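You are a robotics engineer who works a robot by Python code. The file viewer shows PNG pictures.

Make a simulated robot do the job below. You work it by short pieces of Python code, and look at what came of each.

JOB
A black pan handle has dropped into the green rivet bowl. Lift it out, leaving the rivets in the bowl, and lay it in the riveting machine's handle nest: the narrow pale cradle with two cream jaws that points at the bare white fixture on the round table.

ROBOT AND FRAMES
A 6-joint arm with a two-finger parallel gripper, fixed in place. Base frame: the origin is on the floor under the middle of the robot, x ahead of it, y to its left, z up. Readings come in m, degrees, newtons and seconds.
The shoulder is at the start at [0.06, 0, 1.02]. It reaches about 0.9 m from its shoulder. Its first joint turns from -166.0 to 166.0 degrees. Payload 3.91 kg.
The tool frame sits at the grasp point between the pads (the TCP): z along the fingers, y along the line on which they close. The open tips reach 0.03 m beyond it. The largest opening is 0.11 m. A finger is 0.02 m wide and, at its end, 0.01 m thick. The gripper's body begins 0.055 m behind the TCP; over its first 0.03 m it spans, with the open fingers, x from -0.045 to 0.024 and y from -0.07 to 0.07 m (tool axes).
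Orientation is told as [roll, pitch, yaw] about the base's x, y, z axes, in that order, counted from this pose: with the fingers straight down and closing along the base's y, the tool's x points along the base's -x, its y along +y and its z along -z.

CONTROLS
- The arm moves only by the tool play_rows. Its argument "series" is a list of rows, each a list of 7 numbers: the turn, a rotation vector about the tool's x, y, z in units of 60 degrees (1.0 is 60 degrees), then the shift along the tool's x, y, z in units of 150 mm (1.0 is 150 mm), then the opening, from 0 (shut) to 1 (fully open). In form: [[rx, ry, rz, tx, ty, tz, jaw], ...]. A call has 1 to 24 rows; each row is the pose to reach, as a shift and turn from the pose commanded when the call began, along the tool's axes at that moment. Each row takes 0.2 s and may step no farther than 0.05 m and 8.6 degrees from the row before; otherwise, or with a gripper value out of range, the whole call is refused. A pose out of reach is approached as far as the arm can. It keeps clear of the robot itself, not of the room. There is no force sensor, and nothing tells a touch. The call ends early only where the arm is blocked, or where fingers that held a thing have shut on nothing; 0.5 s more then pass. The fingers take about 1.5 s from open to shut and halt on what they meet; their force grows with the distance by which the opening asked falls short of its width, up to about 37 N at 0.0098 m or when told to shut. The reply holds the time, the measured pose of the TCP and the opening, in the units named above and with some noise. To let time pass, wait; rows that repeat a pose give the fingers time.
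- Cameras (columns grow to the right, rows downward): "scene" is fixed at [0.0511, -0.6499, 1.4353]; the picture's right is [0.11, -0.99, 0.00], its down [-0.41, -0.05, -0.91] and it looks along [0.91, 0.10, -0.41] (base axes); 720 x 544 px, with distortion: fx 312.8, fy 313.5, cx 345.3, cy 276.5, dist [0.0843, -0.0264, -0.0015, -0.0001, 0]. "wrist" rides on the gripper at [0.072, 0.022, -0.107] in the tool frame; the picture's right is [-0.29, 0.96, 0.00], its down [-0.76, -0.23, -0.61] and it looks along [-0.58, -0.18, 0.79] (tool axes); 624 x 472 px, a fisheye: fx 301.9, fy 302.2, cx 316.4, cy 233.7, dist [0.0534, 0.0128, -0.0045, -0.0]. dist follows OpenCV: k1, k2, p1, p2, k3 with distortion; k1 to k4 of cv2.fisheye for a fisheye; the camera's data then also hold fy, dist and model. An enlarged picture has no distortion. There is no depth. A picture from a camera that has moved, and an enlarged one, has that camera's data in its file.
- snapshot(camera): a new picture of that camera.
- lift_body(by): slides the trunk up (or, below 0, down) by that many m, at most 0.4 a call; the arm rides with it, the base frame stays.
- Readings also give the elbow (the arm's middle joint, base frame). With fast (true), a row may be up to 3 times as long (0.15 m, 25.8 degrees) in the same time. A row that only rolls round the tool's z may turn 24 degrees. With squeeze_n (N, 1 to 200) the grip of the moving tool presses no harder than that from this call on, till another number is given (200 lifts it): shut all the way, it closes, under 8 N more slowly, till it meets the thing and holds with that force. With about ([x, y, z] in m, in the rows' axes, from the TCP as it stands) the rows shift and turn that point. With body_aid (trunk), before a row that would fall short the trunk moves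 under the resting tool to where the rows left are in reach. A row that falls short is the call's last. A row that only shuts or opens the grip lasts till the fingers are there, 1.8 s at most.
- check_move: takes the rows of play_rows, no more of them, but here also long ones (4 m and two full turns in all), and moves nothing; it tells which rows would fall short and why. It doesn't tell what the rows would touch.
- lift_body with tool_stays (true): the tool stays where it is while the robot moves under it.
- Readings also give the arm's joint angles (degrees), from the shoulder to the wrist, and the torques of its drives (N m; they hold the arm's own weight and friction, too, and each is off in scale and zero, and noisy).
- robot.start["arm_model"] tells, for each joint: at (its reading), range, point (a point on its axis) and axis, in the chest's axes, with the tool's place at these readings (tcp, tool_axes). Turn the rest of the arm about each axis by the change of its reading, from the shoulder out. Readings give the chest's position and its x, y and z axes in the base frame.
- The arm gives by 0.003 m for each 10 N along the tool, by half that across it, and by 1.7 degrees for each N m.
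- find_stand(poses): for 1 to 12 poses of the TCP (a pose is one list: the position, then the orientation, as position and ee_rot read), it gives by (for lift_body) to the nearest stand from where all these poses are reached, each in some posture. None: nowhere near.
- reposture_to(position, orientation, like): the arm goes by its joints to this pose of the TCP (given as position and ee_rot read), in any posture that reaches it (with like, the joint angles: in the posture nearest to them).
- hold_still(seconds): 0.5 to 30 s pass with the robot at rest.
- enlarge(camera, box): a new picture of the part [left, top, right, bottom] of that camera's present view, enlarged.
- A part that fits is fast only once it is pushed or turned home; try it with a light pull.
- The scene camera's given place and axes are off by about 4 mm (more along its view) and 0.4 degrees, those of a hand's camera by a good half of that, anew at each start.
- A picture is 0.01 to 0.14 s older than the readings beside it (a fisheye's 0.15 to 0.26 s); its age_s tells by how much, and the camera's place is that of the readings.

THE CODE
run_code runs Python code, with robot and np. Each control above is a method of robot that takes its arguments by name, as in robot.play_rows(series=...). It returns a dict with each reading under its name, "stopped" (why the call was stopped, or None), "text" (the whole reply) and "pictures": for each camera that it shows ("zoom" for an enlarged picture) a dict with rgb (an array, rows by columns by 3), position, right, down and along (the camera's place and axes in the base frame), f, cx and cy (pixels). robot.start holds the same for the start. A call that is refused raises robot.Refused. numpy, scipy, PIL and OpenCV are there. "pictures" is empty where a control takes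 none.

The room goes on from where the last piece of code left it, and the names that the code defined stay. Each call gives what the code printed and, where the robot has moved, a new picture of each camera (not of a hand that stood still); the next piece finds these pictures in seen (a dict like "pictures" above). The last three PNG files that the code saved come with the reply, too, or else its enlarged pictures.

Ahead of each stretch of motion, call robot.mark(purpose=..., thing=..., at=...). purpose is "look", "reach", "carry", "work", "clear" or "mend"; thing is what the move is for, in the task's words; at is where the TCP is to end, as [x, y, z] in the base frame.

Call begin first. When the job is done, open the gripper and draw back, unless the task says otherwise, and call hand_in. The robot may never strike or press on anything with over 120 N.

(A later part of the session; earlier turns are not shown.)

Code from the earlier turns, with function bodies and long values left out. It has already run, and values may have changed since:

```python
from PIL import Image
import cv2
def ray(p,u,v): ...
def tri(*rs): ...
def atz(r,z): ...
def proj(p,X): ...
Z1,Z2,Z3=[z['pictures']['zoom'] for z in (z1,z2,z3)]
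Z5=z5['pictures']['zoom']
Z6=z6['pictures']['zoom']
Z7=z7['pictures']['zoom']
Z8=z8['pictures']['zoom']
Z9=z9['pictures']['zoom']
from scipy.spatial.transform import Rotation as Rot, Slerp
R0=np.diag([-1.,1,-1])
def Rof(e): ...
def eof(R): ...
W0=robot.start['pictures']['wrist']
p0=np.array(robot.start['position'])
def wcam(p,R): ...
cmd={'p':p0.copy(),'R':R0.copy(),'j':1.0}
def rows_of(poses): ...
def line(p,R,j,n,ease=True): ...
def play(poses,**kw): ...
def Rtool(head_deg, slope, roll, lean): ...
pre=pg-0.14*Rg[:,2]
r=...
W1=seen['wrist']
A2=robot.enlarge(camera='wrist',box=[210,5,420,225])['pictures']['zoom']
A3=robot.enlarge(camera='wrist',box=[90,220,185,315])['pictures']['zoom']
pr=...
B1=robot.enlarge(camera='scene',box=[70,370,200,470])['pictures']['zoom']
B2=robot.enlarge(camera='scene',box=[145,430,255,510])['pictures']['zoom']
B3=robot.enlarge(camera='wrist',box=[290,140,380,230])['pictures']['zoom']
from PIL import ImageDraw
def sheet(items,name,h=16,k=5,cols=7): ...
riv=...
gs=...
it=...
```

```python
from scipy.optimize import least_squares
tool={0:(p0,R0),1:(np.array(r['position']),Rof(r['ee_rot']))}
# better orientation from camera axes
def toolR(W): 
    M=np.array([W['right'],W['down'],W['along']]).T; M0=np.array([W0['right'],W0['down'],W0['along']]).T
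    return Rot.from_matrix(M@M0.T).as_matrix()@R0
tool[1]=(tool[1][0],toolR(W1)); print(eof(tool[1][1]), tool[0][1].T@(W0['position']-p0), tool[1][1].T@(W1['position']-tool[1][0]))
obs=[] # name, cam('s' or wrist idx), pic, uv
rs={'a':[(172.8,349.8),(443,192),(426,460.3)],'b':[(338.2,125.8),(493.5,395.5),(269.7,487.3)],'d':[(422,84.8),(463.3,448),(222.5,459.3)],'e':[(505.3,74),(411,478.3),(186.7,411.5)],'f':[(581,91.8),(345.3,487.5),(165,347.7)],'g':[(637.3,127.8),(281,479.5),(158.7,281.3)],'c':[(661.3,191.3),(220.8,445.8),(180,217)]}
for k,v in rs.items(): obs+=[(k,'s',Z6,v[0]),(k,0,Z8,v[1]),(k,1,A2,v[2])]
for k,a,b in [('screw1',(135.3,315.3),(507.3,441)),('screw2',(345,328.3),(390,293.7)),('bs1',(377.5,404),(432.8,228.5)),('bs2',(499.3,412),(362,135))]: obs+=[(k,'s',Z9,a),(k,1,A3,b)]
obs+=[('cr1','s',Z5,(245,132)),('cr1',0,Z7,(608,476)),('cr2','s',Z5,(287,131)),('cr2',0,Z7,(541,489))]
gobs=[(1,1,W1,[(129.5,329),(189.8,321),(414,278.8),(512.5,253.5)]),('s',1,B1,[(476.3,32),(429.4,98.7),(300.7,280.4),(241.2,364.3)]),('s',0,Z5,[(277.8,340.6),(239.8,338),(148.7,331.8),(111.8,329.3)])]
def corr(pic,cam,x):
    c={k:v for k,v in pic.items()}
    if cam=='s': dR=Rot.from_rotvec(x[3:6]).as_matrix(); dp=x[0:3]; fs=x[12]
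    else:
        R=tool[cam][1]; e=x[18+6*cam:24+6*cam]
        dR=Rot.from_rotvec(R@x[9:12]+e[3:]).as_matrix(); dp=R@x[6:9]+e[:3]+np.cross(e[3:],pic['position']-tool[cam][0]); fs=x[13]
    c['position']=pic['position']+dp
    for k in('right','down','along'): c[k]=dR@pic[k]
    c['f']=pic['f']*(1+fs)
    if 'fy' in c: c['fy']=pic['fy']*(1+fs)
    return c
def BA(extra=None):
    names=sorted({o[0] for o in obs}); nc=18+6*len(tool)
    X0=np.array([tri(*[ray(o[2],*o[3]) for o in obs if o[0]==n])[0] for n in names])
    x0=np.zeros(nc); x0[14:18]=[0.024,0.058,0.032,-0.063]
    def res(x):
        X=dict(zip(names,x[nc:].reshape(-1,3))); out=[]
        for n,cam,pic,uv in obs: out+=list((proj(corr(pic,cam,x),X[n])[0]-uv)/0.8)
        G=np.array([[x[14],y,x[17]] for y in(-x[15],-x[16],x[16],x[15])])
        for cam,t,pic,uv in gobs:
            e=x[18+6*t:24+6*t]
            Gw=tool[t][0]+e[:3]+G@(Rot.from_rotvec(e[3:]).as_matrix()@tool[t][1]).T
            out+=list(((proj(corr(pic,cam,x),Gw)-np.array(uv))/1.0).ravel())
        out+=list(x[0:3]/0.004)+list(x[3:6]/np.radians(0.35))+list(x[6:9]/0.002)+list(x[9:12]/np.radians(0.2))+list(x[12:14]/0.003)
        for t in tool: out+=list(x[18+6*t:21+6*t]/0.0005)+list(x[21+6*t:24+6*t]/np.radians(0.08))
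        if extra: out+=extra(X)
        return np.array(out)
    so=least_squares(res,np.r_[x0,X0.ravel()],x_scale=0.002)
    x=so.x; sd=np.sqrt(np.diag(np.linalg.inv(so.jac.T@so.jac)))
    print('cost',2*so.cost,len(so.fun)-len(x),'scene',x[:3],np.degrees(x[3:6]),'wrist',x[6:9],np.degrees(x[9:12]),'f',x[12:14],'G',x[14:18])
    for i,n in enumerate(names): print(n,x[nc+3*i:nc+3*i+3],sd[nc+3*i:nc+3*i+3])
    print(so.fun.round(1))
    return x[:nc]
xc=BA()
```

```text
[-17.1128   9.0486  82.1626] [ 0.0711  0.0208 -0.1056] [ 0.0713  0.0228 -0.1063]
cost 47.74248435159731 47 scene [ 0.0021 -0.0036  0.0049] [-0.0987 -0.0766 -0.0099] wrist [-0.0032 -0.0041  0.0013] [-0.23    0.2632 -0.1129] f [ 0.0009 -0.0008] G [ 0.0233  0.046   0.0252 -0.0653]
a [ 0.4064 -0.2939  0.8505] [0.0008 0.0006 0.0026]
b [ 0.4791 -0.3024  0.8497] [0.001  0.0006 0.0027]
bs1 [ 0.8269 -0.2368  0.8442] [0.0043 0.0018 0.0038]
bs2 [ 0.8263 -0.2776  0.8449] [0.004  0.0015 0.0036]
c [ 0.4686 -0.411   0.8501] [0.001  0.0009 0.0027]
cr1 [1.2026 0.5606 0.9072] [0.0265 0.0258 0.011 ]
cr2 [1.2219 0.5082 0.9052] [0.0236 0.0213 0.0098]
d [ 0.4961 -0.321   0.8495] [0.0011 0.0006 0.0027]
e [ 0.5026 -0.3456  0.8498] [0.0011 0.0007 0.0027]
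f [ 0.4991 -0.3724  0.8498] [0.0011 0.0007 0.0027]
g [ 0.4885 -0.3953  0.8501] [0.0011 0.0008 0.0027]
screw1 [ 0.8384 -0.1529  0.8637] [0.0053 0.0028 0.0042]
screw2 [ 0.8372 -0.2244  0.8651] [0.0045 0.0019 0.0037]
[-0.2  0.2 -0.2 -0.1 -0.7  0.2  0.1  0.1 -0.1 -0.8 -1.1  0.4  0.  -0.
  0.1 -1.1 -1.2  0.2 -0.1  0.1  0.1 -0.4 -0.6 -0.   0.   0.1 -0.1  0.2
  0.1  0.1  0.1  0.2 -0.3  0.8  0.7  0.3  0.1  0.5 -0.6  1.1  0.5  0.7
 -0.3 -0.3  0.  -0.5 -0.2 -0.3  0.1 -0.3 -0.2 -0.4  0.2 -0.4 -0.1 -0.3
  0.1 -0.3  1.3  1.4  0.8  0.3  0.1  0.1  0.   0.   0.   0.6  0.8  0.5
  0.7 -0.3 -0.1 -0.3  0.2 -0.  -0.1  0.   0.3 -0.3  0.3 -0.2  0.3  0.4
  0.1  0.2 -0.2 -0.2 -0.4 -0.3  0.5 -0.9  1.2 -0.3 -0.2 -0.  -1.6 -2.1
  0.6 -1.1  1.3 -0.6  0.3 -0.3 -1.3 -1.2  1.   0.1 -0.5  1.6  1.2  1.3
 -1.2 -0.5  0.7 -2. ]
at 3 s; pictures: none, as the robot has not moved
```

```python
AM=robot.start['arm_model']
def fk(q,cp,ca):
    T=np.eye(4)
    for i in range(7):
        a=np.array(AM['axis'][i]); 
        if np.linalg.norm(a)<.5: continue
        R=Rot.from_rotvec(a/np.linalg.norm(a)*np.radians(q[i]-AM['at'][i])).as_matrix(); pt=np.array(AM['point'][i])
        M=np.eye(4); M[:3,:3]=R; M[:3,3]=pt-R@pt; T=T@M
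    C=np.array(ca).T
    return np.array(cp)+C@(T[:3,:3]@AM['tcp']+T[:3,3]), C@T[:3,:3]@np.array(AM['tool_axes']).T
OFF=np.array([0.072,0.022,-0.107])
for t,(rd,W) in enumerate(((robot.start,W0),(r,W1))):
    p,R=fk(rd['joint angles'],rd['chest position'],rd['chest axes'])
    print(p,eof(R),rd['position'],W['position']-tool[t][1]@OFF)
    tool[t]=(W['position']-tool[t][1]@OFF,tool[t][1])
def extra(X):
    return [(X['screw1'][2]-X['screw2'][2])/0.0002,(X['bs1'][2]-X['bs2'][2])/0.0002]+[(X[k][2]-X['e'][2])/0.0003 for k in 'abcdfg']
xc=BA(extra)
def T(*a): 
    x,e=tri(*[ray(corr(p,c,xc),*uv) for c,p,uv in a]); return x,e
print('ring',T(('s',Z6,(645,290)),(0,Z8,(116,371)),(1,A2,(242,117))))
print('head -x +y top',T(('s',Z6,(75,180)),(0,Z8,(541,257)),(1,B3,(387,462))))
print('head -x -y top',T(('s',Z6,(99,185)),(0,Z8,(522,260)),(1,B3,(376,413))))
print('head +x +y top',T(('s',Z6,(131,103)),(0,Z8,(556,334)),(1,B3,(224,492))))
print('head +x -y top',T(('s',Z6,(154,106)),(0,Z8,(536,337)),(1,B3,(212,440))))
print('head -x -y bot',T(('s',Z6,(108,228)),(0,Z8,(528,238)),(1,B3,(415,360))))
sheet([('h',Z6,(120,165)),('h',Z8,(530,290)),('h',A2,(360,560)),('r',Z6,(640,290)),('r',Z8,(125,370)),('r',A2,(245,125))],'sheet.png',h=75,k=3,cols=3)
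```

```text
[ 0.4034 -0.2403  1.1099] [-0.0057  0.0057 -0.0129] [0.4051, -0.2383, 1.109] [ 0.406  -0.2395  1.1076]
[ 0.3824 -0.3164  1.024 ] [-17.0955   9.1016  82.0854] [0.3843, -0.3148, 1.0228] [ 0.3839 -0.3141  1.0218]
cost 56.999756491735276 55 scene [ 0.0026 -0.0036  0.0036] [-0.1018 -0.0778  0.0439] wrist [-0.0023 -0.0034  0.0014] [-0.202   0.1836 -0.0278] f [0.0012 0.0012] G [ 0.025   0.0459  0.0251 -0.0661]
a [ 0.4065 -0.2938  0.8495] [0.0008 0.0006 0.0026]
b [ 0.4789 -0.3025  0.8493] [0.001  0.0006 0.0026]
bs1 [ 0.8236 -0.2379  0.8456] [0.0036 0.0015 0.0034]
bs2 [ 0.824  -0.2782  0.8457] [0.0036 0.0014 0.0034]
c [ 0.4684 -0.411   0.8495] [0.001  0.0009 0.0026]
cr1 [1.1806 0.5386 0.9155] [0.022  0.0214 0.0091]
cr2 [1.2024 0.4901 0.9125] [0.0198 0.0178 0.0082]
d [ 0.4958 -0.3211  0.8492] [0.001  0.0006 0.0026]
e [ 0.5024 -0.3456  0.8494] [0.0011 0.0007 0.0026]
f [ 0.4988 -0.3724  0.8494] [0.0011 0.0007 0.0026]
g [ 0.4884 -0.3953  0.8495] [0.0011 0.0008 0.0026]
screw1 [ 0.8336 -0.1553  0.8661] [0.004  0.0021 0.0035]
screw2 [ 0.8345 -0.2254  0.8661] [0.004  0.0017 0.0035]
[-0.2  0.7  0.1  0.4 -0.7  0.1 -0.1 -0.3 -0.5 -0.9 -0.9  0.5 -0.2 -0.5
 -0.5 -1.3 -1.2  0.3 -0.1 -0.2 -0.2 -0.6 -0.6  0.1  0.1  0.1 -0.2  0.
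  0.   0.3  0.4  0.5 -0.1  0.7  0.5  0.5  0.2  0.9 -0.4  1.2  0.3  0.8
 -0.6 -0.2 -0.3 -0.6  0.  -0.4  0.4 -0.4 -0.5 -0.5  0.  -0.7 -0.  -0.4
  0.4 -0.3  1.5  1.7  0.9  0.3  0.1  0.2  0.1  0.   0.   0.7  0.8  0.6
  0.9 -0.4  0.2 -0.6  0.2  0.1 -0.1  0.1  0.2 -0.4  0.3 -0.5  0.3  0.5
  0.1  0.4 -0.  -0.1 -0.1 -0.3  0.6 -0.9  0.9 -0.3 -0.2  0.1 -1.2 -1.7
  0.7 -1.   0.9 -0.1  0.4  0.4 -1.7 -1.5  1.5  0.  -0.5  1.6  1.6  1.6
 -1.6 -0.3  0.7 -2.  -0.1 -0.1  0.3 -0.4  0.3 -0.4 -0.   0.3]
ring (array([ 0.4263, -0.4243,  0.8651]), [0.0015, 0.0007, 0.0009])
head -x +y top (array([ 0.4239, -0.2635,  0.8918]), [0.0003, 0.0004, 0.0002])
head -x -y top (array([ 0.4239, -0.2698,  0.89  ]), [0.0002, 0.0, 0.0002])
head +x +y top (array([ 0.4468, -0.2659,  0.8948]), [0.0005, 0.0007, 0.0005])
head +x -y top (array([ 0.4465, -0.2728,  0.8937]), [0.0002, 0.0004, 0.0006])
head -x -y bot (array([ 0.4231, -0.2687,  0.8722]), [0.0007, 0.0005, 0.0006])
at 3 s; pictures: sheet.png
```

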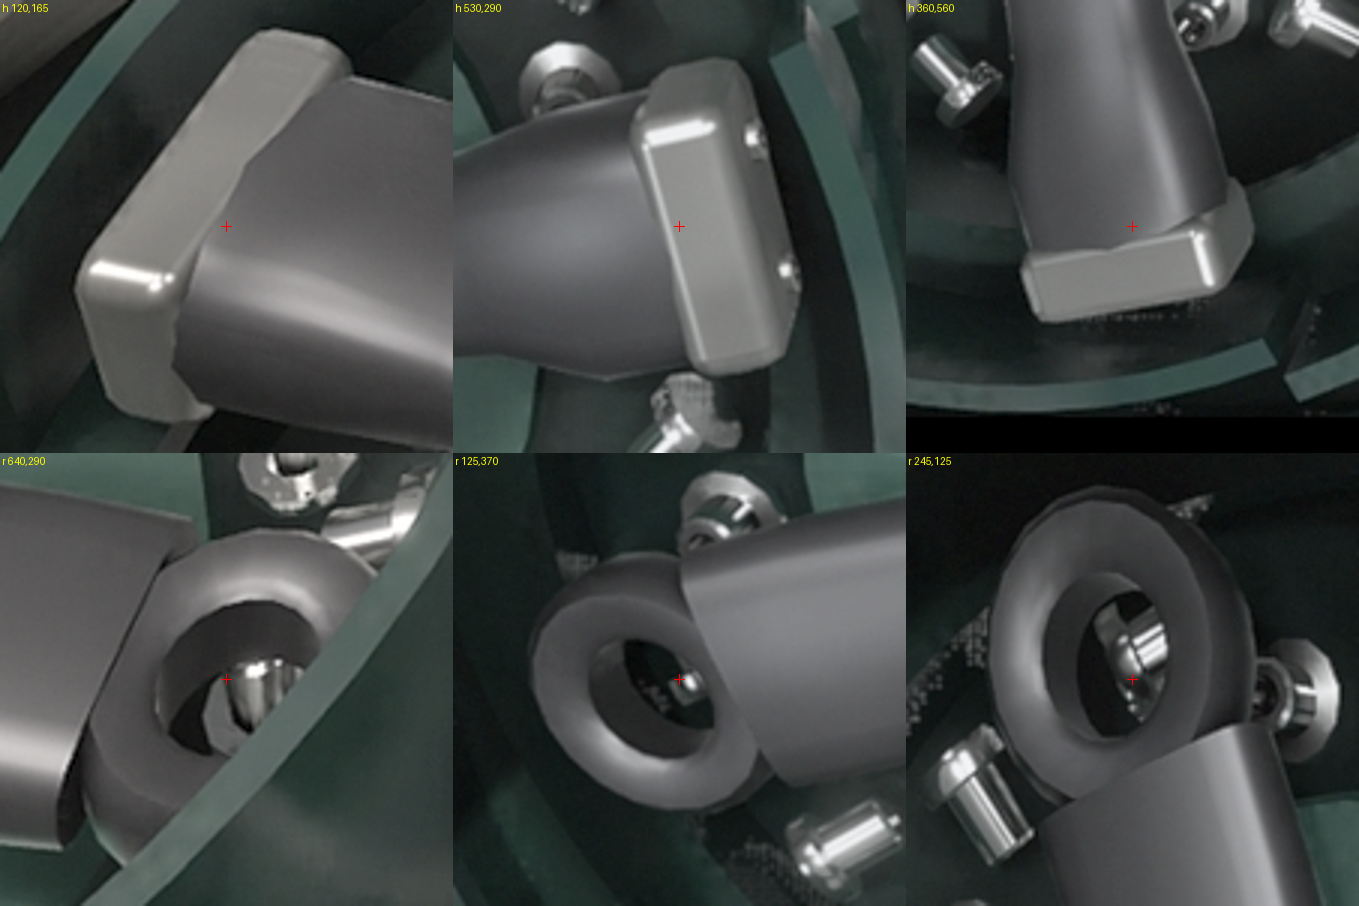

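```python
C1=robot.enlarge(camera='wrist',box=[260,38,384,162])['pictures']['zoom']
def ortho(pic,cam,xs,ys,zf):
    X,Y=np.meshgrid(xs,ys); Zz=zf(X,Y) if callable(zf) else np.full_like(X,zf)
    uv=proj(corr(pic,cam,xc),np.stack([X,Y,Zz],-1).reshape(-1,3)).reshape(*X.shape,2).astype('float32')
    return cv2.remap(pic['rgb'],uv[...,0],uv[...,1],cv2.INTER_LINEAR)
xs=np.arange(0.37,0.50,0.0004); ys=np.arange(-0.29,-0.42,-0.0004)
def hp(im):
    g=np.log(im.astype('float32')[...,1]+5); return cv2.GaussianBlur(g,(0,0),1.5)-cv2.GaussianBlur(g,(0,0),7)
rows=[]
ims=[ortho(p,c,xs,ys,0.845) for p,c in((Z6,'s'),(Z8,0),(C1,1))]
rows.append(np.hstack(ims)); rows.append(np.hstack([np.repeat(np.clip(128+hp(i)*2500,0,255).astype('uint8')[...,None],3,2) for i in ims]))
Image.fromarray(np.vstack(rows)).save('o.png')
```

```text
at 3 s; pictures: o.png
```

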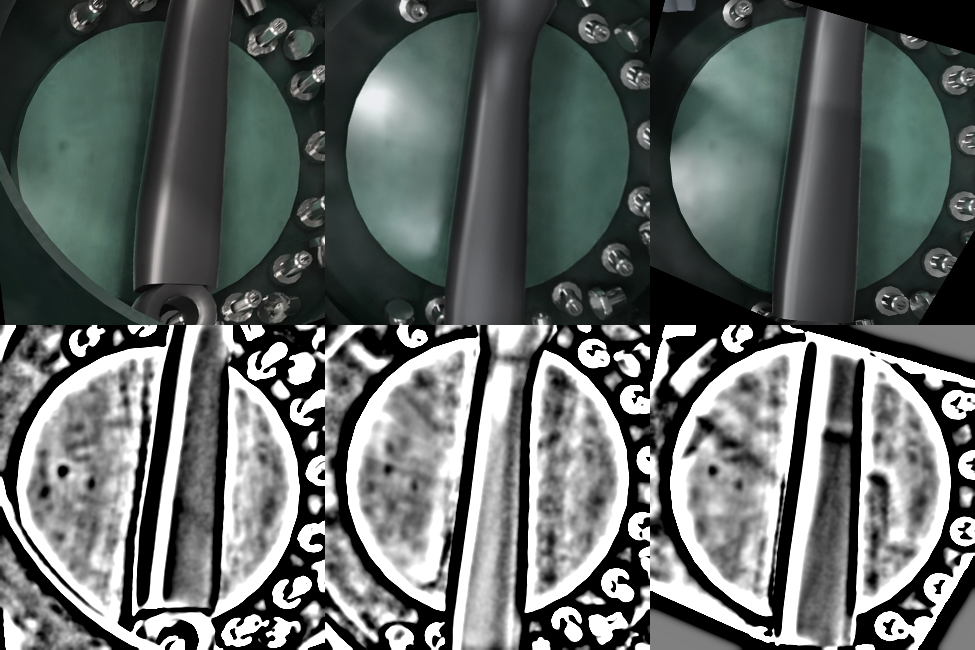

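```python
N={}
for k,(a,b) in pr.items(): N[k]=T(('s',Z9,a),(1,A3,b)); print(k,N[k])
def curve(ca,pa,ptsa,cb,pb,ptsb):
    ptsb=np.array(ptsb,float); t=np.linspace(0,len(ptsb)-1,300)
    D=np.stack([np.interp(t,range(len(ptsb)),ptsb[:,i]) for i in(0,1)],1)
    PB=corr(pb,cb,xc); rb=[ray(PB,*d) for d in D]; out=[]
    for a in ptsa:
        ra=ray(corr(pa,ca,xc),*a)
        e=[abs(np.dot(o-ra[0],np.cross(d,ra[1]))/np.linalg.norm(np.cross(d,ra[1]))) for o,d in rb]
        i=int(np.argmin(e)); x=tri(ra,rb[i])[0]; out.append(x); print(a,D[i].round(),x,round(e[i],4))
    return np.array(out)
print('cable')
cab=curve('s',Z9,[(465,200),(440,183),(391,183),(350,215),(310,250),(280,290),(265,340),(258,400),(262,480)],1,A3,[(165,250),(140,275),(132,300),(145,325),(166,339),(230,352),(300,360),(350,355),(420,328),(500,283),(560,235),(620,170)])
print('inner rim')
rim=curve('s',Z1,[(104,233),(82,280),(72,340),(95,400),(160,438),(240,447),(330,428),(420,385),(500,310),(555,220)],0,Z3,[(520,262),(490,205),(440,155),(380,118),(310,95),(240,87),(170,95),(100,125),(45,185),(12,260),(10,340),(35,420),(55,470)])
print('pale ring',T(('s',Z1,(265,45)),(0,Z3,(562,508))))
```

```text
screw1 (array([ 0.8353, -0.1549,  0.8653]), [0.0002, 0.0002])
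screw2 (array([ 0.8358, -0.225 ,  0.8655]), [0.0001, 0.0001])
basescrew1 (array([ 0.8233, -0.2382,  0.8446]), [0.0001, 0.0001])
basescrew2 (array([ 0.8223, -0.2789,  0.8457]), [0.0002, 0.0002])
nearjaw topR (array([ 0.8478, -0.1807,  0.8903]), [0.0006, 0.0006])
nearjaw botR (array([ 0.8374, -0.185 ,  0.8712]), [0.0005, 0.0005])
farjaw topR (array([ 0.8862, -0.1822,  0.8916]), [0.0007, 0.0007])
farjaw botR (array([ 0.8803, -0.1843,  0.8707]), [0.001, 0.001])
sensor top (array([ 0.8956, -0.1972,  0.8932]), [0.0004, 0.0004])
cable kink (array([ 0.8105, -0.2609,  0.9377]), [0.0, 0.0])
pad L top (array([ 0.8419, -0.2475,  0.8806]), [0.0004, 0.0004])
pad L bot (array([ 0.8364, -0.2495,  0.8725]), [0.0002, 0.0002])
block top near -y (array([ 0.8229, -0.3188,  0.9097]), [0.0003, 0.0003])
block bot near -y (array([ 0.8223, -0.3194,  0.8437]), [0.0004, 0.0004])
block bot near +y (array([ 0.8187, -0.2845,  0.8459]), [0.0006, 0.0006])
fitting (array([ 0.7952, -0.2983,  0.9025]), [0.0, 0.0])
hose top (array([ 0.8267, -0.3325,  0.9176]), [0.0001, 0.0001])
cable
(465, 200) [142. 273.] [ 0.8198 -0.279   0.9273] 0.0001
(440, 183) [133. 302.] [ 0.8147 -0.2744  0.9361] 0.0
(391, 183) [169. 340.] [ 0.8125 -0.2599  0.9365] 0.0
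(350, 215) [181. 342.] [ 0.775  -0.2653  0.9494] 0.0
(310, 250) [162. 337.] [ 0.7241 -0.2796  0.9718] 0.0
(280, 290) [354. 353.] [ 0.7975 -0.2269  0.9054] 0.0
(265, 340) [139. 278.] [ 0.6473 -0.3069  0.9982] 0.0
(258, 400) [466. 302.] [ 0.784  -0.2213  0.8743] 0.0
(262, 480) [534. 256.] [ 0.7799 -0.2203  0.8475] 0.0
inner rim
(104, 233) [ 50. 179.] [ 0.3385 -0.336   1.0112] 0.0
(82, 280) [492. 209.] [ 0.3963 -0.2523  0.8912] 0.0001
(72, 340) [425. 146.] [ 0.3693 -0.2683  0.8942] 0.0
(95, 400) [334. 103.] [ 0.3481 -0.2937  0.8933] 0.0
(160, 438) [437. 153.] [ 0.3829 -0.277   0.8061] 0.0
(240, 447) [492. 209.] [ 0.429  -0.2687  0.7186] 0.0
(330, 428) [ 44. 187.] [ 0.3418 -0.3992  0.9056] 0.0005
(420, 385) [ 12. 266.] [ 0.3608 -0.427   0.9063] 0.0005
(500, 310) [ 18. 365.] [ 0.3929 -0.4477  0.9089] 0.0003
(555, 220) [ 52. 462.] [ 0.4317 -0.4579  0.9141] 0.0002
pale ring (array([ 0.5279, -0.2612,  0.8936]), [0.0, 0.0])
at 3 s; pictures: none, as the robot has not moved
```

```python
xs=np.arange(0.40,0.465,0.00025); ys=np.arange(-0.25,-0.45,-0.00025)
zf=lambda X,Y:0.861+(Y+0.4243)*0.135
ims=[ortho(p,c,xs,ys,zf) for p,c in((Z6,'s'),(Z8,0),(A2,1))]
for y in (-0.31,-0.325,-0.34,-0.355,-0.37,-0.385):
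    i=int(round((-0.25-y)/0.00025)); o=[]; pl=[]
    for im,(p,c) in zip(ims,((Z6,'s'),(Z8,0),(A2,1))):
        row=im[i-2:i+3].astype(float).mean(0); g=(row[:,1]-row[:,0])/(row[:,1]+10)
        m=120; a=m; b=m
        while a>0 and g[a]<0.15: a-=1
        while b<len(g)-1 and g[b]<0.15: b+=1
        o.append((round((xs[a]+xs[b])/2,4),round(xs[b]-xs[a],4)))
    print(y,o)
Image.fromarray((255*(np.hstack(ims)/255.)**0.7).astype('uint8')).save('o.png')
for phi in (33,35,37,40):
    Rn=Rtool(0,0,phi,18)
    print(phi,robot.find_stand(poses=[[*map(float,np.array([0.864,-0.216,z])-0.022*Rn[:,2]),*map(float,eof(Rn))] for z in (0.892,0.95)])['text'])
```

```text
-0.31 [(np.float64(0.427), np.float64(0.054)), (np.float64(0.4317), np.float64(0.021)), (np.float64(0.431), np.float64(0.0225))]
-0.325 [(np.float64(0.4286), np.float64(0.0257)), (np.float64(0.431), np.float64(0.0225)), (np.float64(0.4301), np.float64(0.0222))]
-0.34 [(np.float64(0.4289), np.float64(0.0272)), (np.float64(0.4305), np.float64(0.024)), (np.float64(0.4297), np.float64(0.024))]
-0.355 [(np.float64(0.4287), np.float64(0.0285)), (np.float64(0.4301), np.float64(0.0257)), (np.float64(0.4296), np.float64(0.0262))]
-0.37 [(np.float64(0.4287), np.float64(0.0305)), (np.float64(0.4296), np.float64(0.0277)), (np.float64(0.4291), np.float64(0.0277))]
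-0.385 [(np.float64(0.4284), np.float64(0.0322)), (np.float64(0.4291), np.float64(0.0292)), (np.float64(0.4289), np.float64(0.0297))]
33 by: None
35 by: None
37 by: None
40 by: None
at 3 s; pictures: scene, wrist, o.png
```

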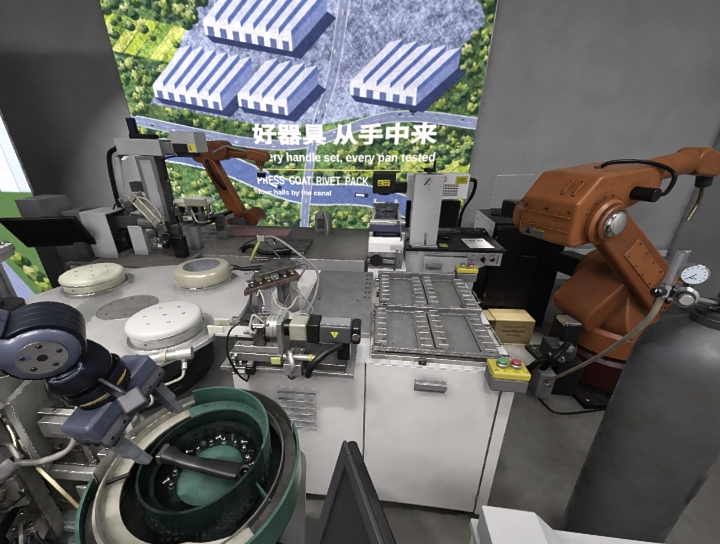

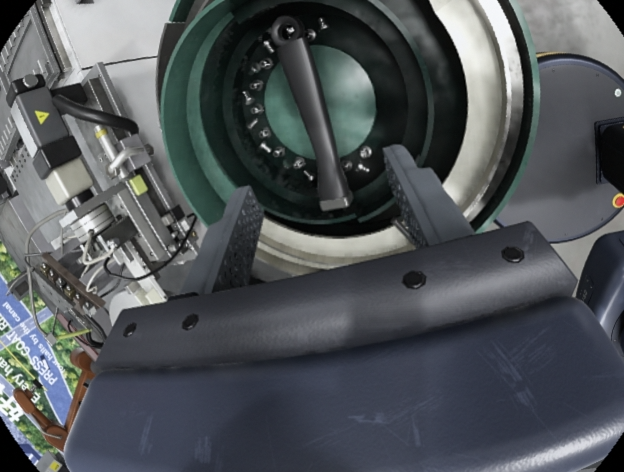

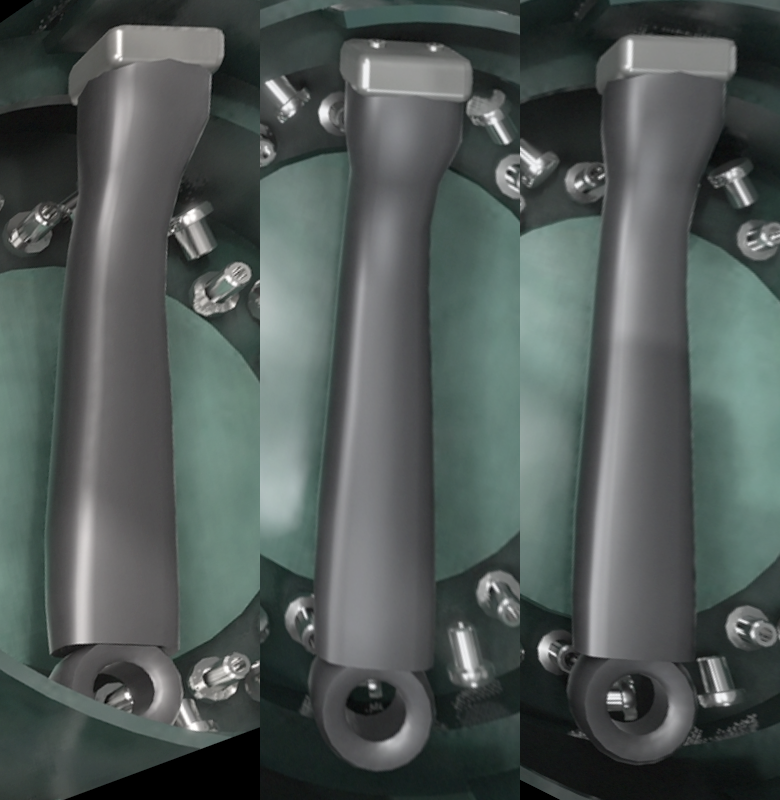

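```python
sh=np.array([0.059,-0.0017,1.0206])
for phi in (35,38,40,43,46,50,55):
    Rn=Rtool(0,0,phi,18); p=np.array([0.864,-0.216,0.892])-0.022*Rn[:,2]; w=p-0.205*Rn[:,2]
    print(phi,w,np.linalg.norm((w-sh)[:2]),np.linalg.norm(w-sh),robot.find_stand(poses=[[*map(float,p),*map(float,eof(Rn))]])['text'])
    print('   ',robot.check_move(series=rows_of([(p+[-0.1,0,0.08],Rn,0.3),(p,Rn,0.3)]))['text'])
```

```text
35 [ 0.7402 -0.1459  1.0688] 0.6962568672915849 0.6979264711794423 by: None
    every row is in reach
38 [ 0.7311 -0.1459  1.0621] 0.6873705750418533 0.6886236338285283 by: None
    every row is in reach
40 [ 0.7252 -0.1459  1.0574] 0.6816456553442863 0.6826372802713309 by: None
    every row is in reach
43 [ 0.7168 -0.1459  1.0499] 0.6733742925782693 0.6740110896414712 by: None
    every row is in reach
46 [ 0.7087 -0.1459  1.042 ] 0.665501785646901 0.6658447940715337 by: None
    every row is in reach
50 [ 0.6986 -0.1459  1.0308] 0.6556617517024419 0.655740640906924 by: 0.0
    every row is in reach
55 [ 0.6872 -0.1459  1.0158] 0.6444818296351622 0.6444994865228904 by: 0.0
    every row is in reach
at 3 s; pictures: scene, wrist
```

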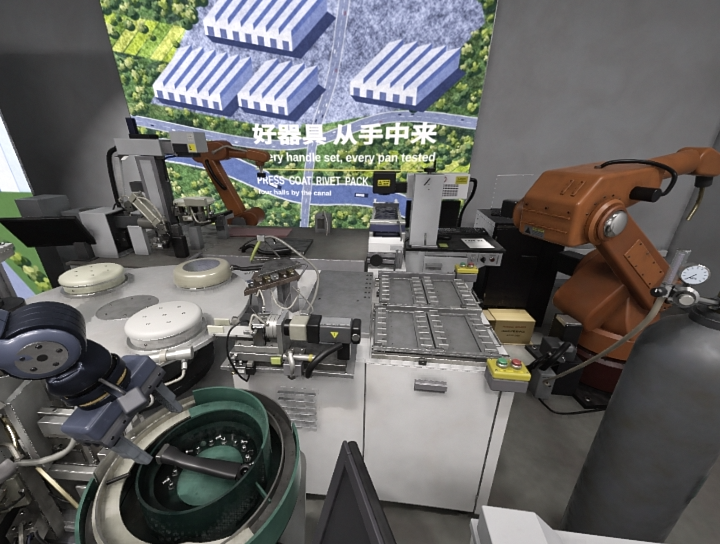

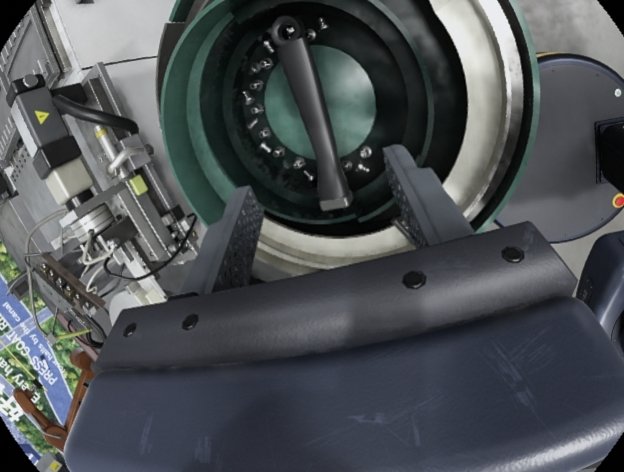

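```python
Rg=Rtool(-3,6,22,18); hc=np.array([0.4314,-0.345,0.868])
pg=hc-0.023*Rg[:,2]; pre2=pg-0.035*Rg[:,2]
robot.mark(purpose='reach',thing='black pan handle',at=[float(x) for x in pg])
r2=play(line(pre2,Rg,0.040/0.11,6))
```

```text
time: 5.0
position: [0.4097, -0.333, 0.9223]
ee_rot: [-22.5, 10.6, 80.4]
finger_gap: 0.0404
joint angles: [45.7, 30.9, 0.0, 99.3, 11.3, 26.1, -137.3]
joint torques: [-1.23, -14.4, 0.22, -5.04, 0.01, -0.43, 0.21]
elbow: [0.1731, -0.1157, 1.3493]
joints allow a turn about the tool's z of: [310.0, -30.0]
trunk travel left (down, up): [-0.46, 0.13]
chest position: [-0.0006, -0.0019, 1.0204]
chest axes: [[1.0, 0.0, -0.0004], [0.0, 1.0, 0.0002], [0.0004, -0.0002, 1.0]]
at 5 s; pictures: scene, wrist
```

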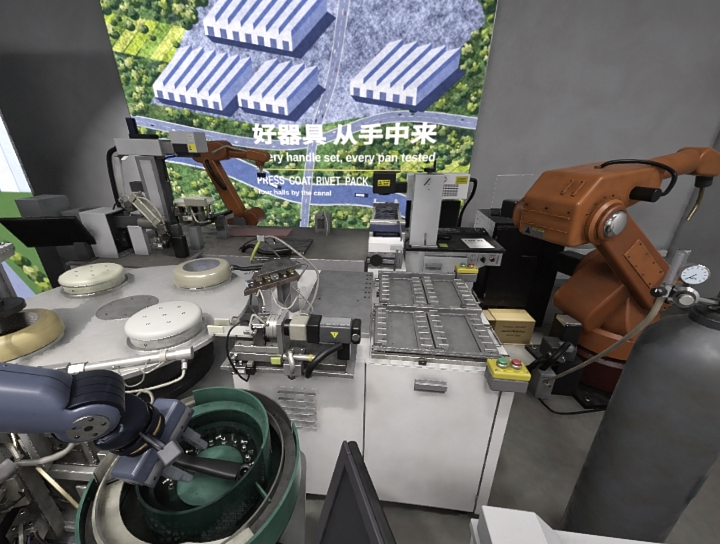

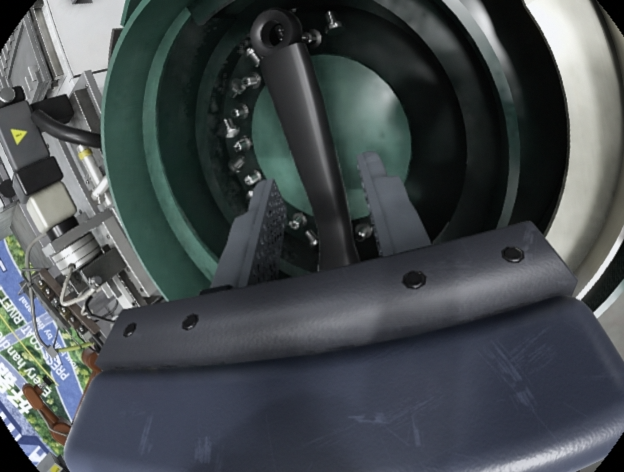

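```python
W2=seen['wrist']; R_=toolR(W2); tool[2]=(W2['position']-R_@OFF,R_); print(tool[2][0],cmd['p'],eof(R_),eof(cmd['R']))
D1=robot.enlarge(camera='wrist',box=[190,20,430,260])['pictures']['zoom']
D2=robot.enlarge(camera='scene',box=[120,400,250,500])['pictures']['zoom']
Xr={k:T(('s',Z6,v[0]),(0,Z8,v[1]),(1,A2,v[2]))[0] for k,v in rs.items()}
it=[(k,D1,tuple(proj(corr(D1,2,np.r_[xc,np.zeros(6)]),X)[0].round())) for k,X in Xr.items()]
G=np.array([[xc[14],y,xc[17]] for y in(-xc[15],-xc[16],xc[16],xc[15])])
it+=[('G',D2,tuple(u.round())) for u in proj(corr(D2,'s',xc),tool[2][0]+G@tool[2][1].T)]
sheet(it,'sheet.png'); Image.fromarray(D1['rgb']).save('d1.png'); Image.fromarray(D2['rgb']).save('d2.png')
```

```text
[ 0.4109 -0.3338  0.921 ] [ 0.4114 -0.3315  0.9207] [-22.5572  10.6788  80.2435] [-22.2802  10.6922  80.2346]
at 5 s; pictures: sheet.png, d1.png, d2.png
```

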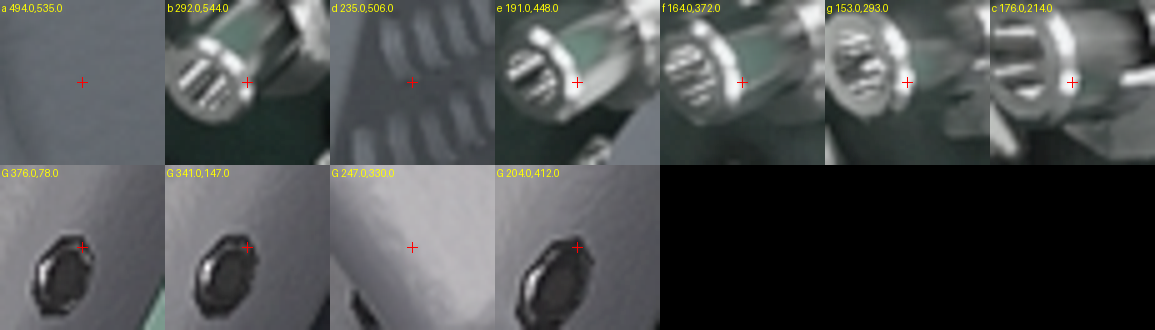

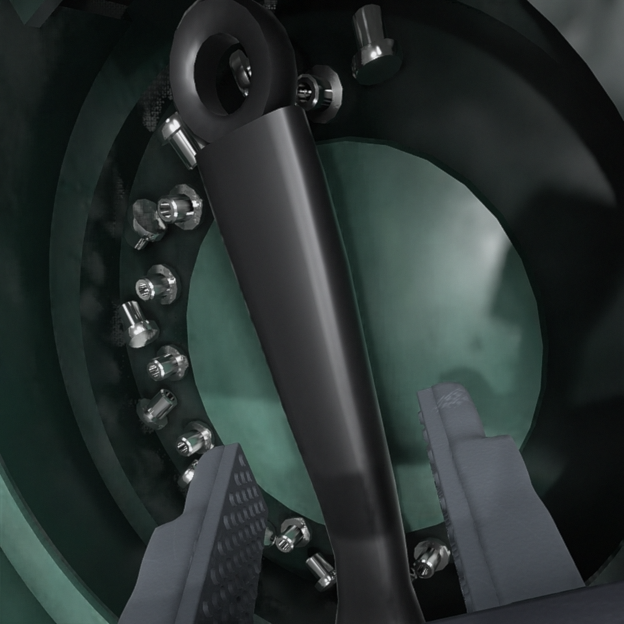

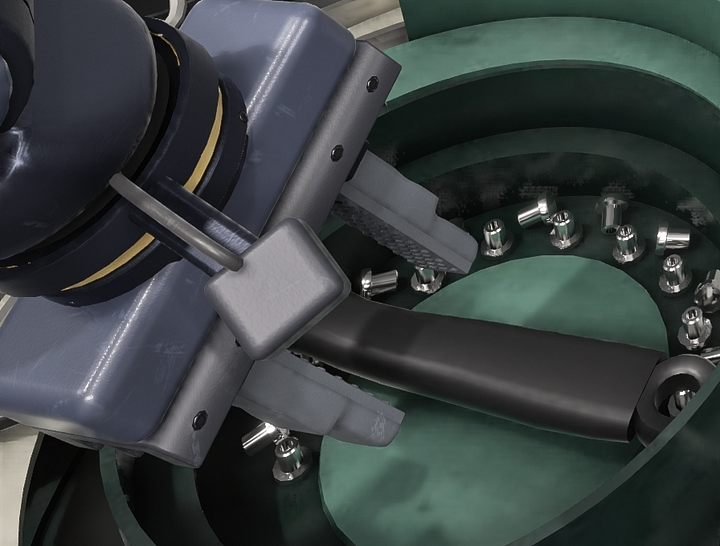

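```python
for k,uv in {'b':(283.5,544),'e':(182,446.5),'f':(154.7,370.3),'g':(143.3,289.7),'c':(164.8,210.7)}.items(): obs.append((k,2,D1,uv))
gobs.append(('s',2,D2,[(372.2,83.7),(336.8,153),(np.nan,np.nan),(199.7,419.5)]))
prior={0:np.mean([tool[0][0],p0],0),1:np.mean([tool[1][0],r['position'],pre],0),2:np.mean([tool[2][0],r2['position'],pre2],0)}
def BA(extra=None,verbose=True):
    names=sorted({o[0] for o in obs}); nc=18+6*len(tool)
    X0=np.array([tri(*[ray(o[2],*o[3]) for o in obs if o[0]==n])[0] for n in names])
    x0=np.zeros(nc); x0[14:18]=[0.024,0.046,0.025,-0.065]
    def res(x):
        X=dict(zip(names,x[nc:].reshape(-1,3))); out=[]
        for n,cam,pic,uv in obs: out+=list((proj(corr(pic,cam,x),X[n])[0]-uv)/0.7)
        G=np.array([[x[14],y,x[17]] for y in(-x[15],-x[16],x[16],x[15])])
        for cam,t,pic,uv in gobs:
            e=x[18+6*t:24+6*t]
            Gw=tool[t][0]+e[:3]+G@(Rot.from_rotvec(e[3:]).as_matrix()@tool[t][1]).T
            out+=list(np.nan_to_num((proj(corr(pic,cam,x),Gw)-np.array(uv))/1.0).ravel())
        out+=list(x[0:3]/0.004)+list(x[3:6]/np.radians(0.35))+list(x[6:9]/0.002)+list(x[9:12]/np.radians(0.2))+list(x[12:14]/0.003)
        for t in tool: out+=list((x[18+6*t:21+6*t]+tool[t][0]-prior[t])/0.001)+list(x[21+6*t:24+6*t]/np.radians(0.15))
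        if extra: out+=extra(X)
        return np.array(out)
    so=least_squares(res,np.r_[x0,X0.ravel()],x_scale=0.002)
    x=so.x; sd=np.sqrt(np.diag(np.linalg.inv(so.jac.T@so.jac)))
    print('cost',2*so.cost,len(so.fun)-len(x),'scene',x[:3],np.degrees(x[3:6]),'wrist',x[6:9],np.degrees(x[9:12]),'f',x[12:14],'G',x[14:18])
    for t in tool: print('tool',t,tool[t][0]+x[18+6*t:21+6*t],prior[t],np.degrees(x[21+6*t:24+6*t]))
    for i,n in enumerate(names): print(n,x[nc+3*i:nc+3*i+3],sd[nc+3*i:nc+3*i+3])
    print('max res',np.abs(so.fun).max(),np.argmax(np.abs(so.fun)))
    return x[:nc]
xc=BA(extra)
xs=np.arange(0.40,0.465,0.00025); ys=np.arange(-0.25,-0.45,-0.00025)
zf=lambda X,Y:0.866+(Y+0.345)*0.08
V=((Z6,'s'),(Z8,0),(A2,1),(D1,2))
ims=[ortho(p,c,xs,ys,zf) for p,c in V]
for y in (-0.325,-0.335,-0.345,-0.355,-0.37,-0.38):
    i=int(round((-0.25-y)/0.00025)); A=[];b=[];ws=[]
    for im,(p,c) in zip(ims,V):
        row=im[i-2:i+3].astype(float).mean(0); g=(row[:,1]-row[:,0])/(row[:,1]+10)
        a=bb=125
        while a>0 and g[a]<0.13: a-=1
        while bb<len(g)-1 and g[bb]<0.13: bb+=1
        o=corr(p,c,xc)['position']; m=(xs[a]+xs[bb])/2; sl=(m-o[0])/(o[2]-zf(0,o[1]))
        A.append([1,sl]); b.append(m); ws.append((xs[bb]-xs[a])/np.hypot(1,sl))
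    so=np.linalg.lstsq(np.array(A),np.array(b),rcond=None)[0]
    print(y,'x',round(so[0],4),'z',round(zf(0,y)+so[1],4),np.array(A)@so-b,np.array(ws))
print('ring',T(('s',Z6,(645,290)),(0,Z8,(116,377)),(1,A2,(236,118)),(2,D1,(219,75))))
print('head -x +y top',T(('s',Z6,(75,180)),(0,Z8,(541,257)),(1,B3,(387,462))))
xs=np.arange(0.37,0.50,0.0004); ys=np.arange(-0.29,-0.42,-0.0004)
ims=[ortho(p,c,xs,ys,0.843) for p,c in((Z6,'s'),(Z8,0),(D1,2))]
Image.fromarray(np.vstack([np.hstack(ims),np.hstack([np.repeat(np.clip(128+hp(i)*2500,0,255).astype('uint8')[...,None],3,2) for i in ims])])).save('o.png')
```

```text
cost 41.429861975931985 73 scene [ 0.0022 -0.0018  0.0033] [-0.0178 -0.2334 -0.0122] wrist [-0.0027 -0.0033  0.0003] [-0.1281  0.0768 -0.037 ] f [0.0024 0.0003] G [ 0.0247  0.0457  0.0251 -0.0675]
tool 0 [ 0.4045 -0.2403  1.1092] [ 0.4056 -0.2389  1.1083] [ 0.0498 -0.0638  0.2143]
tool 1 [ 0.3854 -0.3132  1.0218] [ 0.3843 -0.3143  1.0225] [-0.1116 -0.0611 -0.3216]
tool 2 [ 0.4105 -0.3324  0.921 ] [ 0.4107 -0.3327  0.9214] [0.0519 0.0876 0.0553]
a [ 0.4066 -0.2935  0.8538] [0.001  0.0009 0.0025]
b [ 0.4788 -0.3021  0.8536] [0.0012 0.0009 0.0025]
bs1 [ 0.8212 -0.2387  0.8514] [0.0036 0.0017 0.0032]
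bs2 [ 0.8214 -0.2787  0.8514] [0.0036 0.0016 0.0032]
c [ 0.4683 -0.41    0.8537] [0.0012 0.001  0.0025]
cr1 [1.2077 0.5653 0.9094] [0.0232 0.0229 0.0099]
cr2 [1.2261 0.5118 0.9078] [0.0206 0.019  0.0088]
d [ 0.4956 -0.3207  0.8535] [0.0013 0.0009 0.0025]
e [ 0.5021 -0.3451  0.8536] [0.0013 0.0009 0.0025]
f [ 0.4985 -0.3717  0.8536] [0.0013 0.001  0.0025]
g [ 0.4881 -0.3944  0.8537] [0.0013 0.001  0.0025]
screw1 [ 0.8313 -0.1566  0.8716] [0.004  0.0022 0.0033]
screw2 [ 0.8319 -0.2263  0.8717] [0.004  0.0019 0.0033]
max res 2.1438579973436624 133
-0.325 x 0.4334 z 0.8709 [-0.0001 -0.     -0.      0.0001] [0.0221 0.0214 0.0218 0.0237]
-0.335 x 0.433 z 0.8701 [-0.0003 -0.     -0.0001  0.0004] [0.023  0.0226 0.0225 0.0244]
-0.345 x 0.4317 z 0.8712 [-0.     -0.0001  0.0001 -0.    ] [0.024  0.0235 0.0235 0.0246]
-0.355 x 0.4315 z 0.8701 [ 0.0001 -0.0001  0.0002 -0.0002] [0.0249 0.0245 0.0246 0.0248]
-0.37 x 0.4307 z 0.8689 [ 0.0001 -0.0001  0.0002 -0.0003] [0.0264 0.0267 0.0263 0.0269]
-0.38 x 0.4303 z 0.8678 [ 0.0001 -0.      0.0001 -0.0002] [0.0272 0.0277 0.0279 0.0276]
ring (array([ 0.4276, -0.4236,  0.8698]), [0.0001, 0.0001, 0.0004, 0.0004])
head -x +y top (array([ 0.4239, -0.2634,  0.8959]), [0.0003, 0.0002, 0.0003])
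at 5 s; pictures: o.png
```

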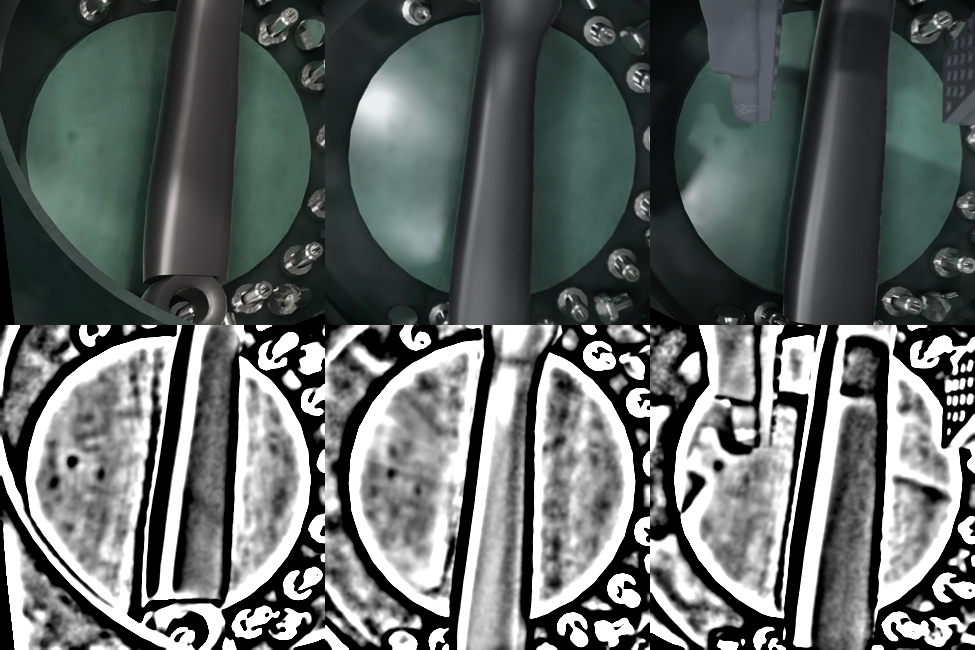

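```python
def toolfit(t):
    e=xc[18+6*t:24+6*t]; return tool[t][0]+e[:3],Rot.from_rotvec(e[3:]).as_matrix()@tool[t][1]
def overlay(pic,cam,segs,box=None,k=2,gam=0.75):
    im=Image.fromarray((255*(pic['rgb']/255.)**gam).astype('uint8'))
    if box is None: box=(0,0,*im.size)
    im=im.crop(box); im=im.resize((im.width*k,im.height*k),Image.BICUBIC); d=ImageDraw.Draw(im); P=corr(pic,cam,xc)
    for s in segs:
        uv=(proj(P,s)-box[:2]+0.5)*k; d.line([tuple(u) for u in uv],fill='red')
    return im
tp,tR=toolfit(2); g=0.0202
segs=[tp+np.array([[0.01,s*g,0.03],[-0.01,s*g,0.03],[-0.01,s*(g+.01),0.03],[0.01,s*(g+.01),0.03],[0.01,s*g,0.03],[0.01,s*g,0.0]])@tR.T for s in(1,-1)]
overlay(D1,2,segs,(130,350,560,624),3).save('d1.png'); overlay(D2,'s',segs,(280,170,520,470),4).save('d2.png')
```

```text
at 5 s; pictures: d1.png, d2.png
```

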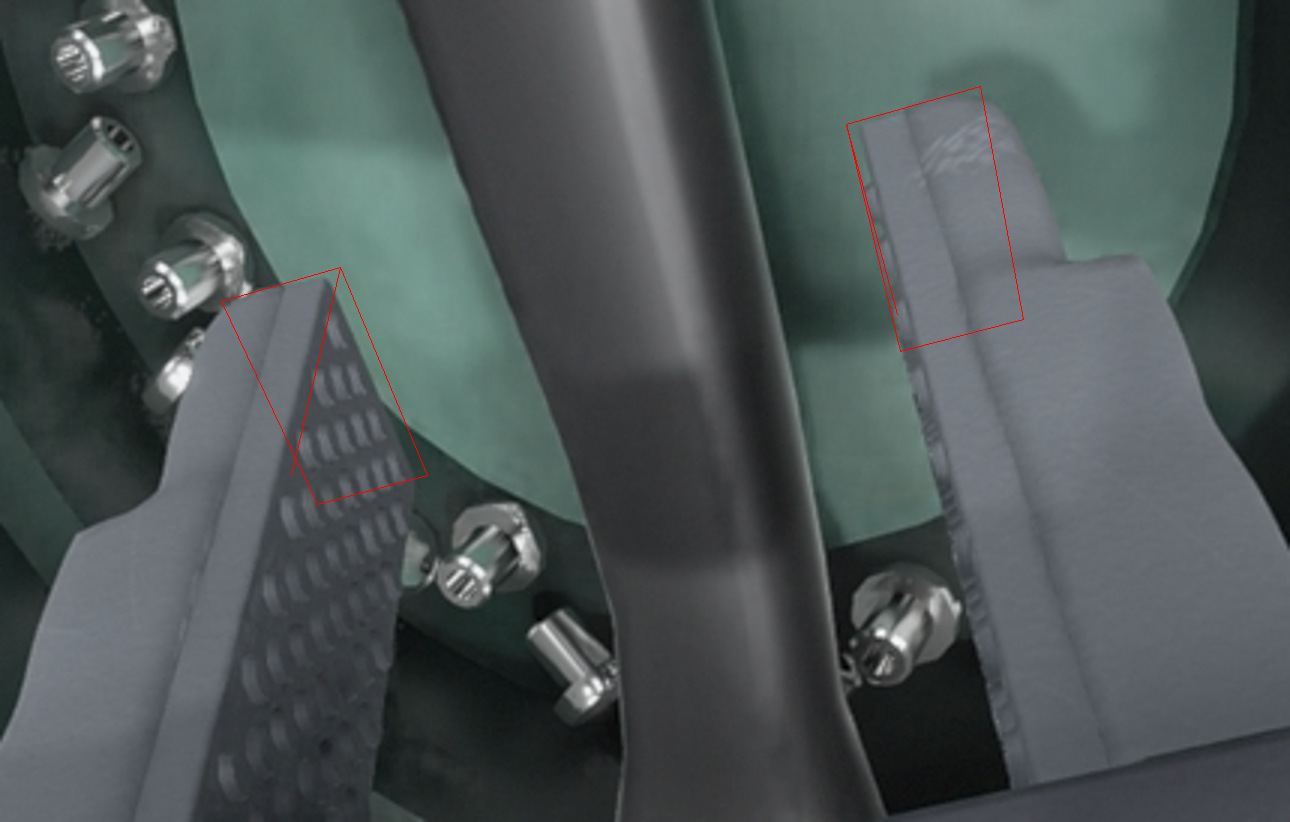

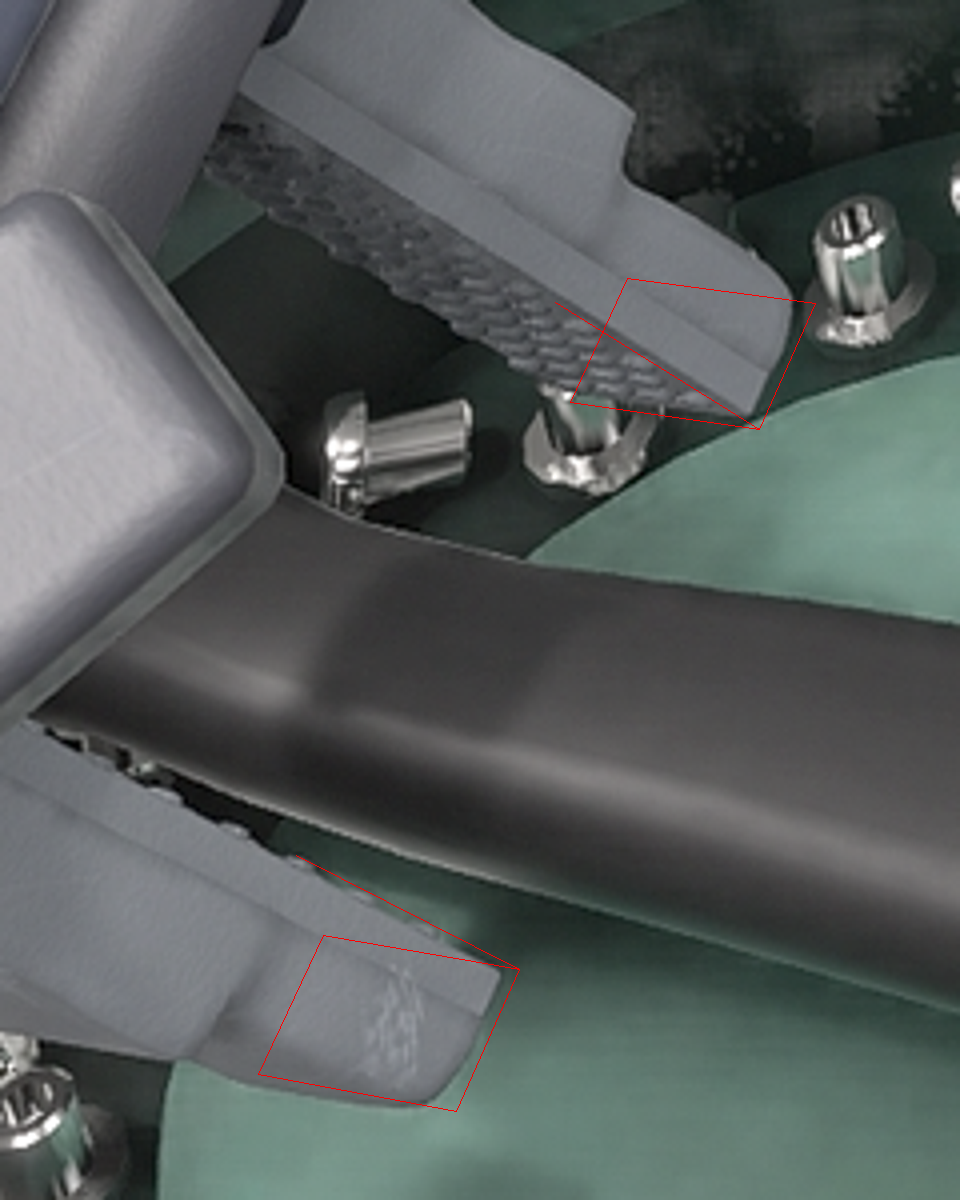

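```python
hc=np.array([0.4320,-0.345,0.870]); pg=hc-0.0225*Rg[:,2]
robot.mark(purpose='reach',thing='black pan handle',at=[float(x) for x in pg])
P=line(pg,Rg,0.036/0.11,4); P.append((pg,Rg,0.036/0.11)); P.append((pg,Rg,0.0))
P=[(p,R,(0.036/0.11 if j>0 else 0)) for p,R,j in P]
r3=play(P,squeeze_n=28)
```

```text
time: 7.1
position: [0.4243, -0.341, 0.8899]
ee_rot: [-22.4, 10.6, 80.4]
finger_gap: 0.0252
joint angles: [45.1, 36.3, 0.0, 97.3, 12.2, 22.6, -137.9]
joint torques: [-0.56, -14.54, 0.23, -4.48, 0.07, -0.29, 0.13]
elbow: [0.198, -0.1379, 1.3281]
joints allow a turn about the tool's z of: [310.0, -30.0]
trunk travel left (down, up): [-0.46, 0.13]
chest position: [-0.0005, -0.002, 1.0204]
chest axes: [[1.0, 0.0, -0.0005], [0.0, 1.0, 0.0002], [0.0005, -0.0002, 1.0]]
at 7 s; pictures: scene, wrist
```

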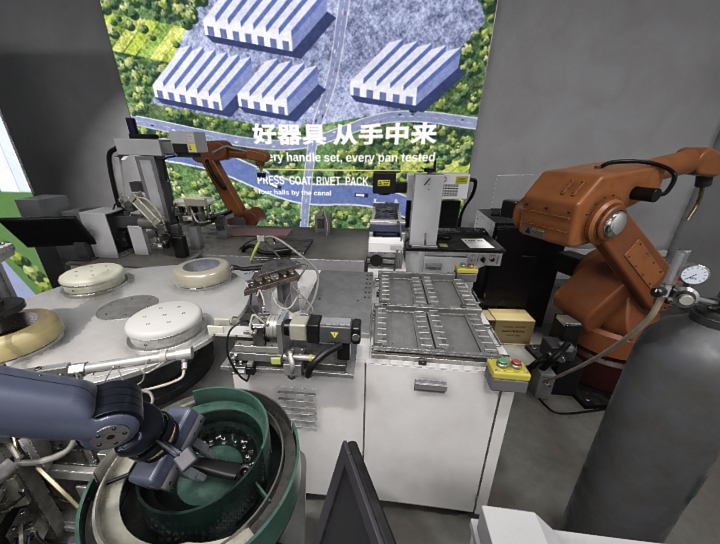

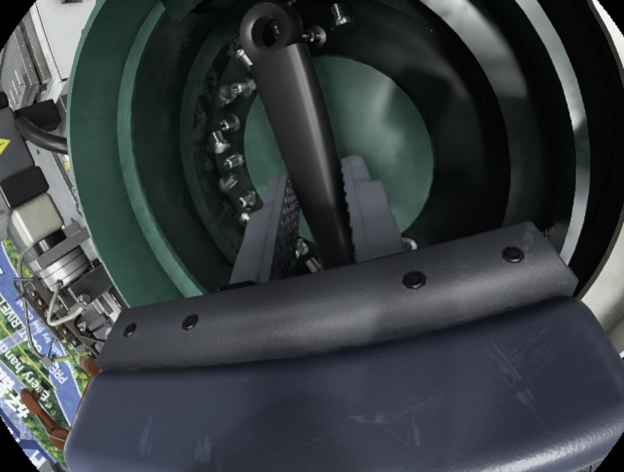

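```python
W3=seen['wrist']
E1=robot.enlarge(camera='wrist',box=[170,0,440,270])['pictures']['zoom']
E2=robot.enlarge(camera='scene',box=[145,430,255,510])['pictures']['zoom']
E3=robot.enlarge(camera='scene',box=[0,270,230,440])['pictures']['zoom']
print('hex end',T(('s',Z5,(222,408)),(0,Z7,(262,155))))
print('green top',T(('s',Z2,(107,491)),(0,Z3,(548,590))))
```

```text
hex end (array([0.6215, 0.0694, 0.9001]), [0.0022, 0.0022])
green top (array([ 0.5395, -0.2722,  0.94  ]), [0.0007, 0.0007])
at 7 s; pictures: 051_zoom.png, 052_zoom.png, 053_zoom.png
```

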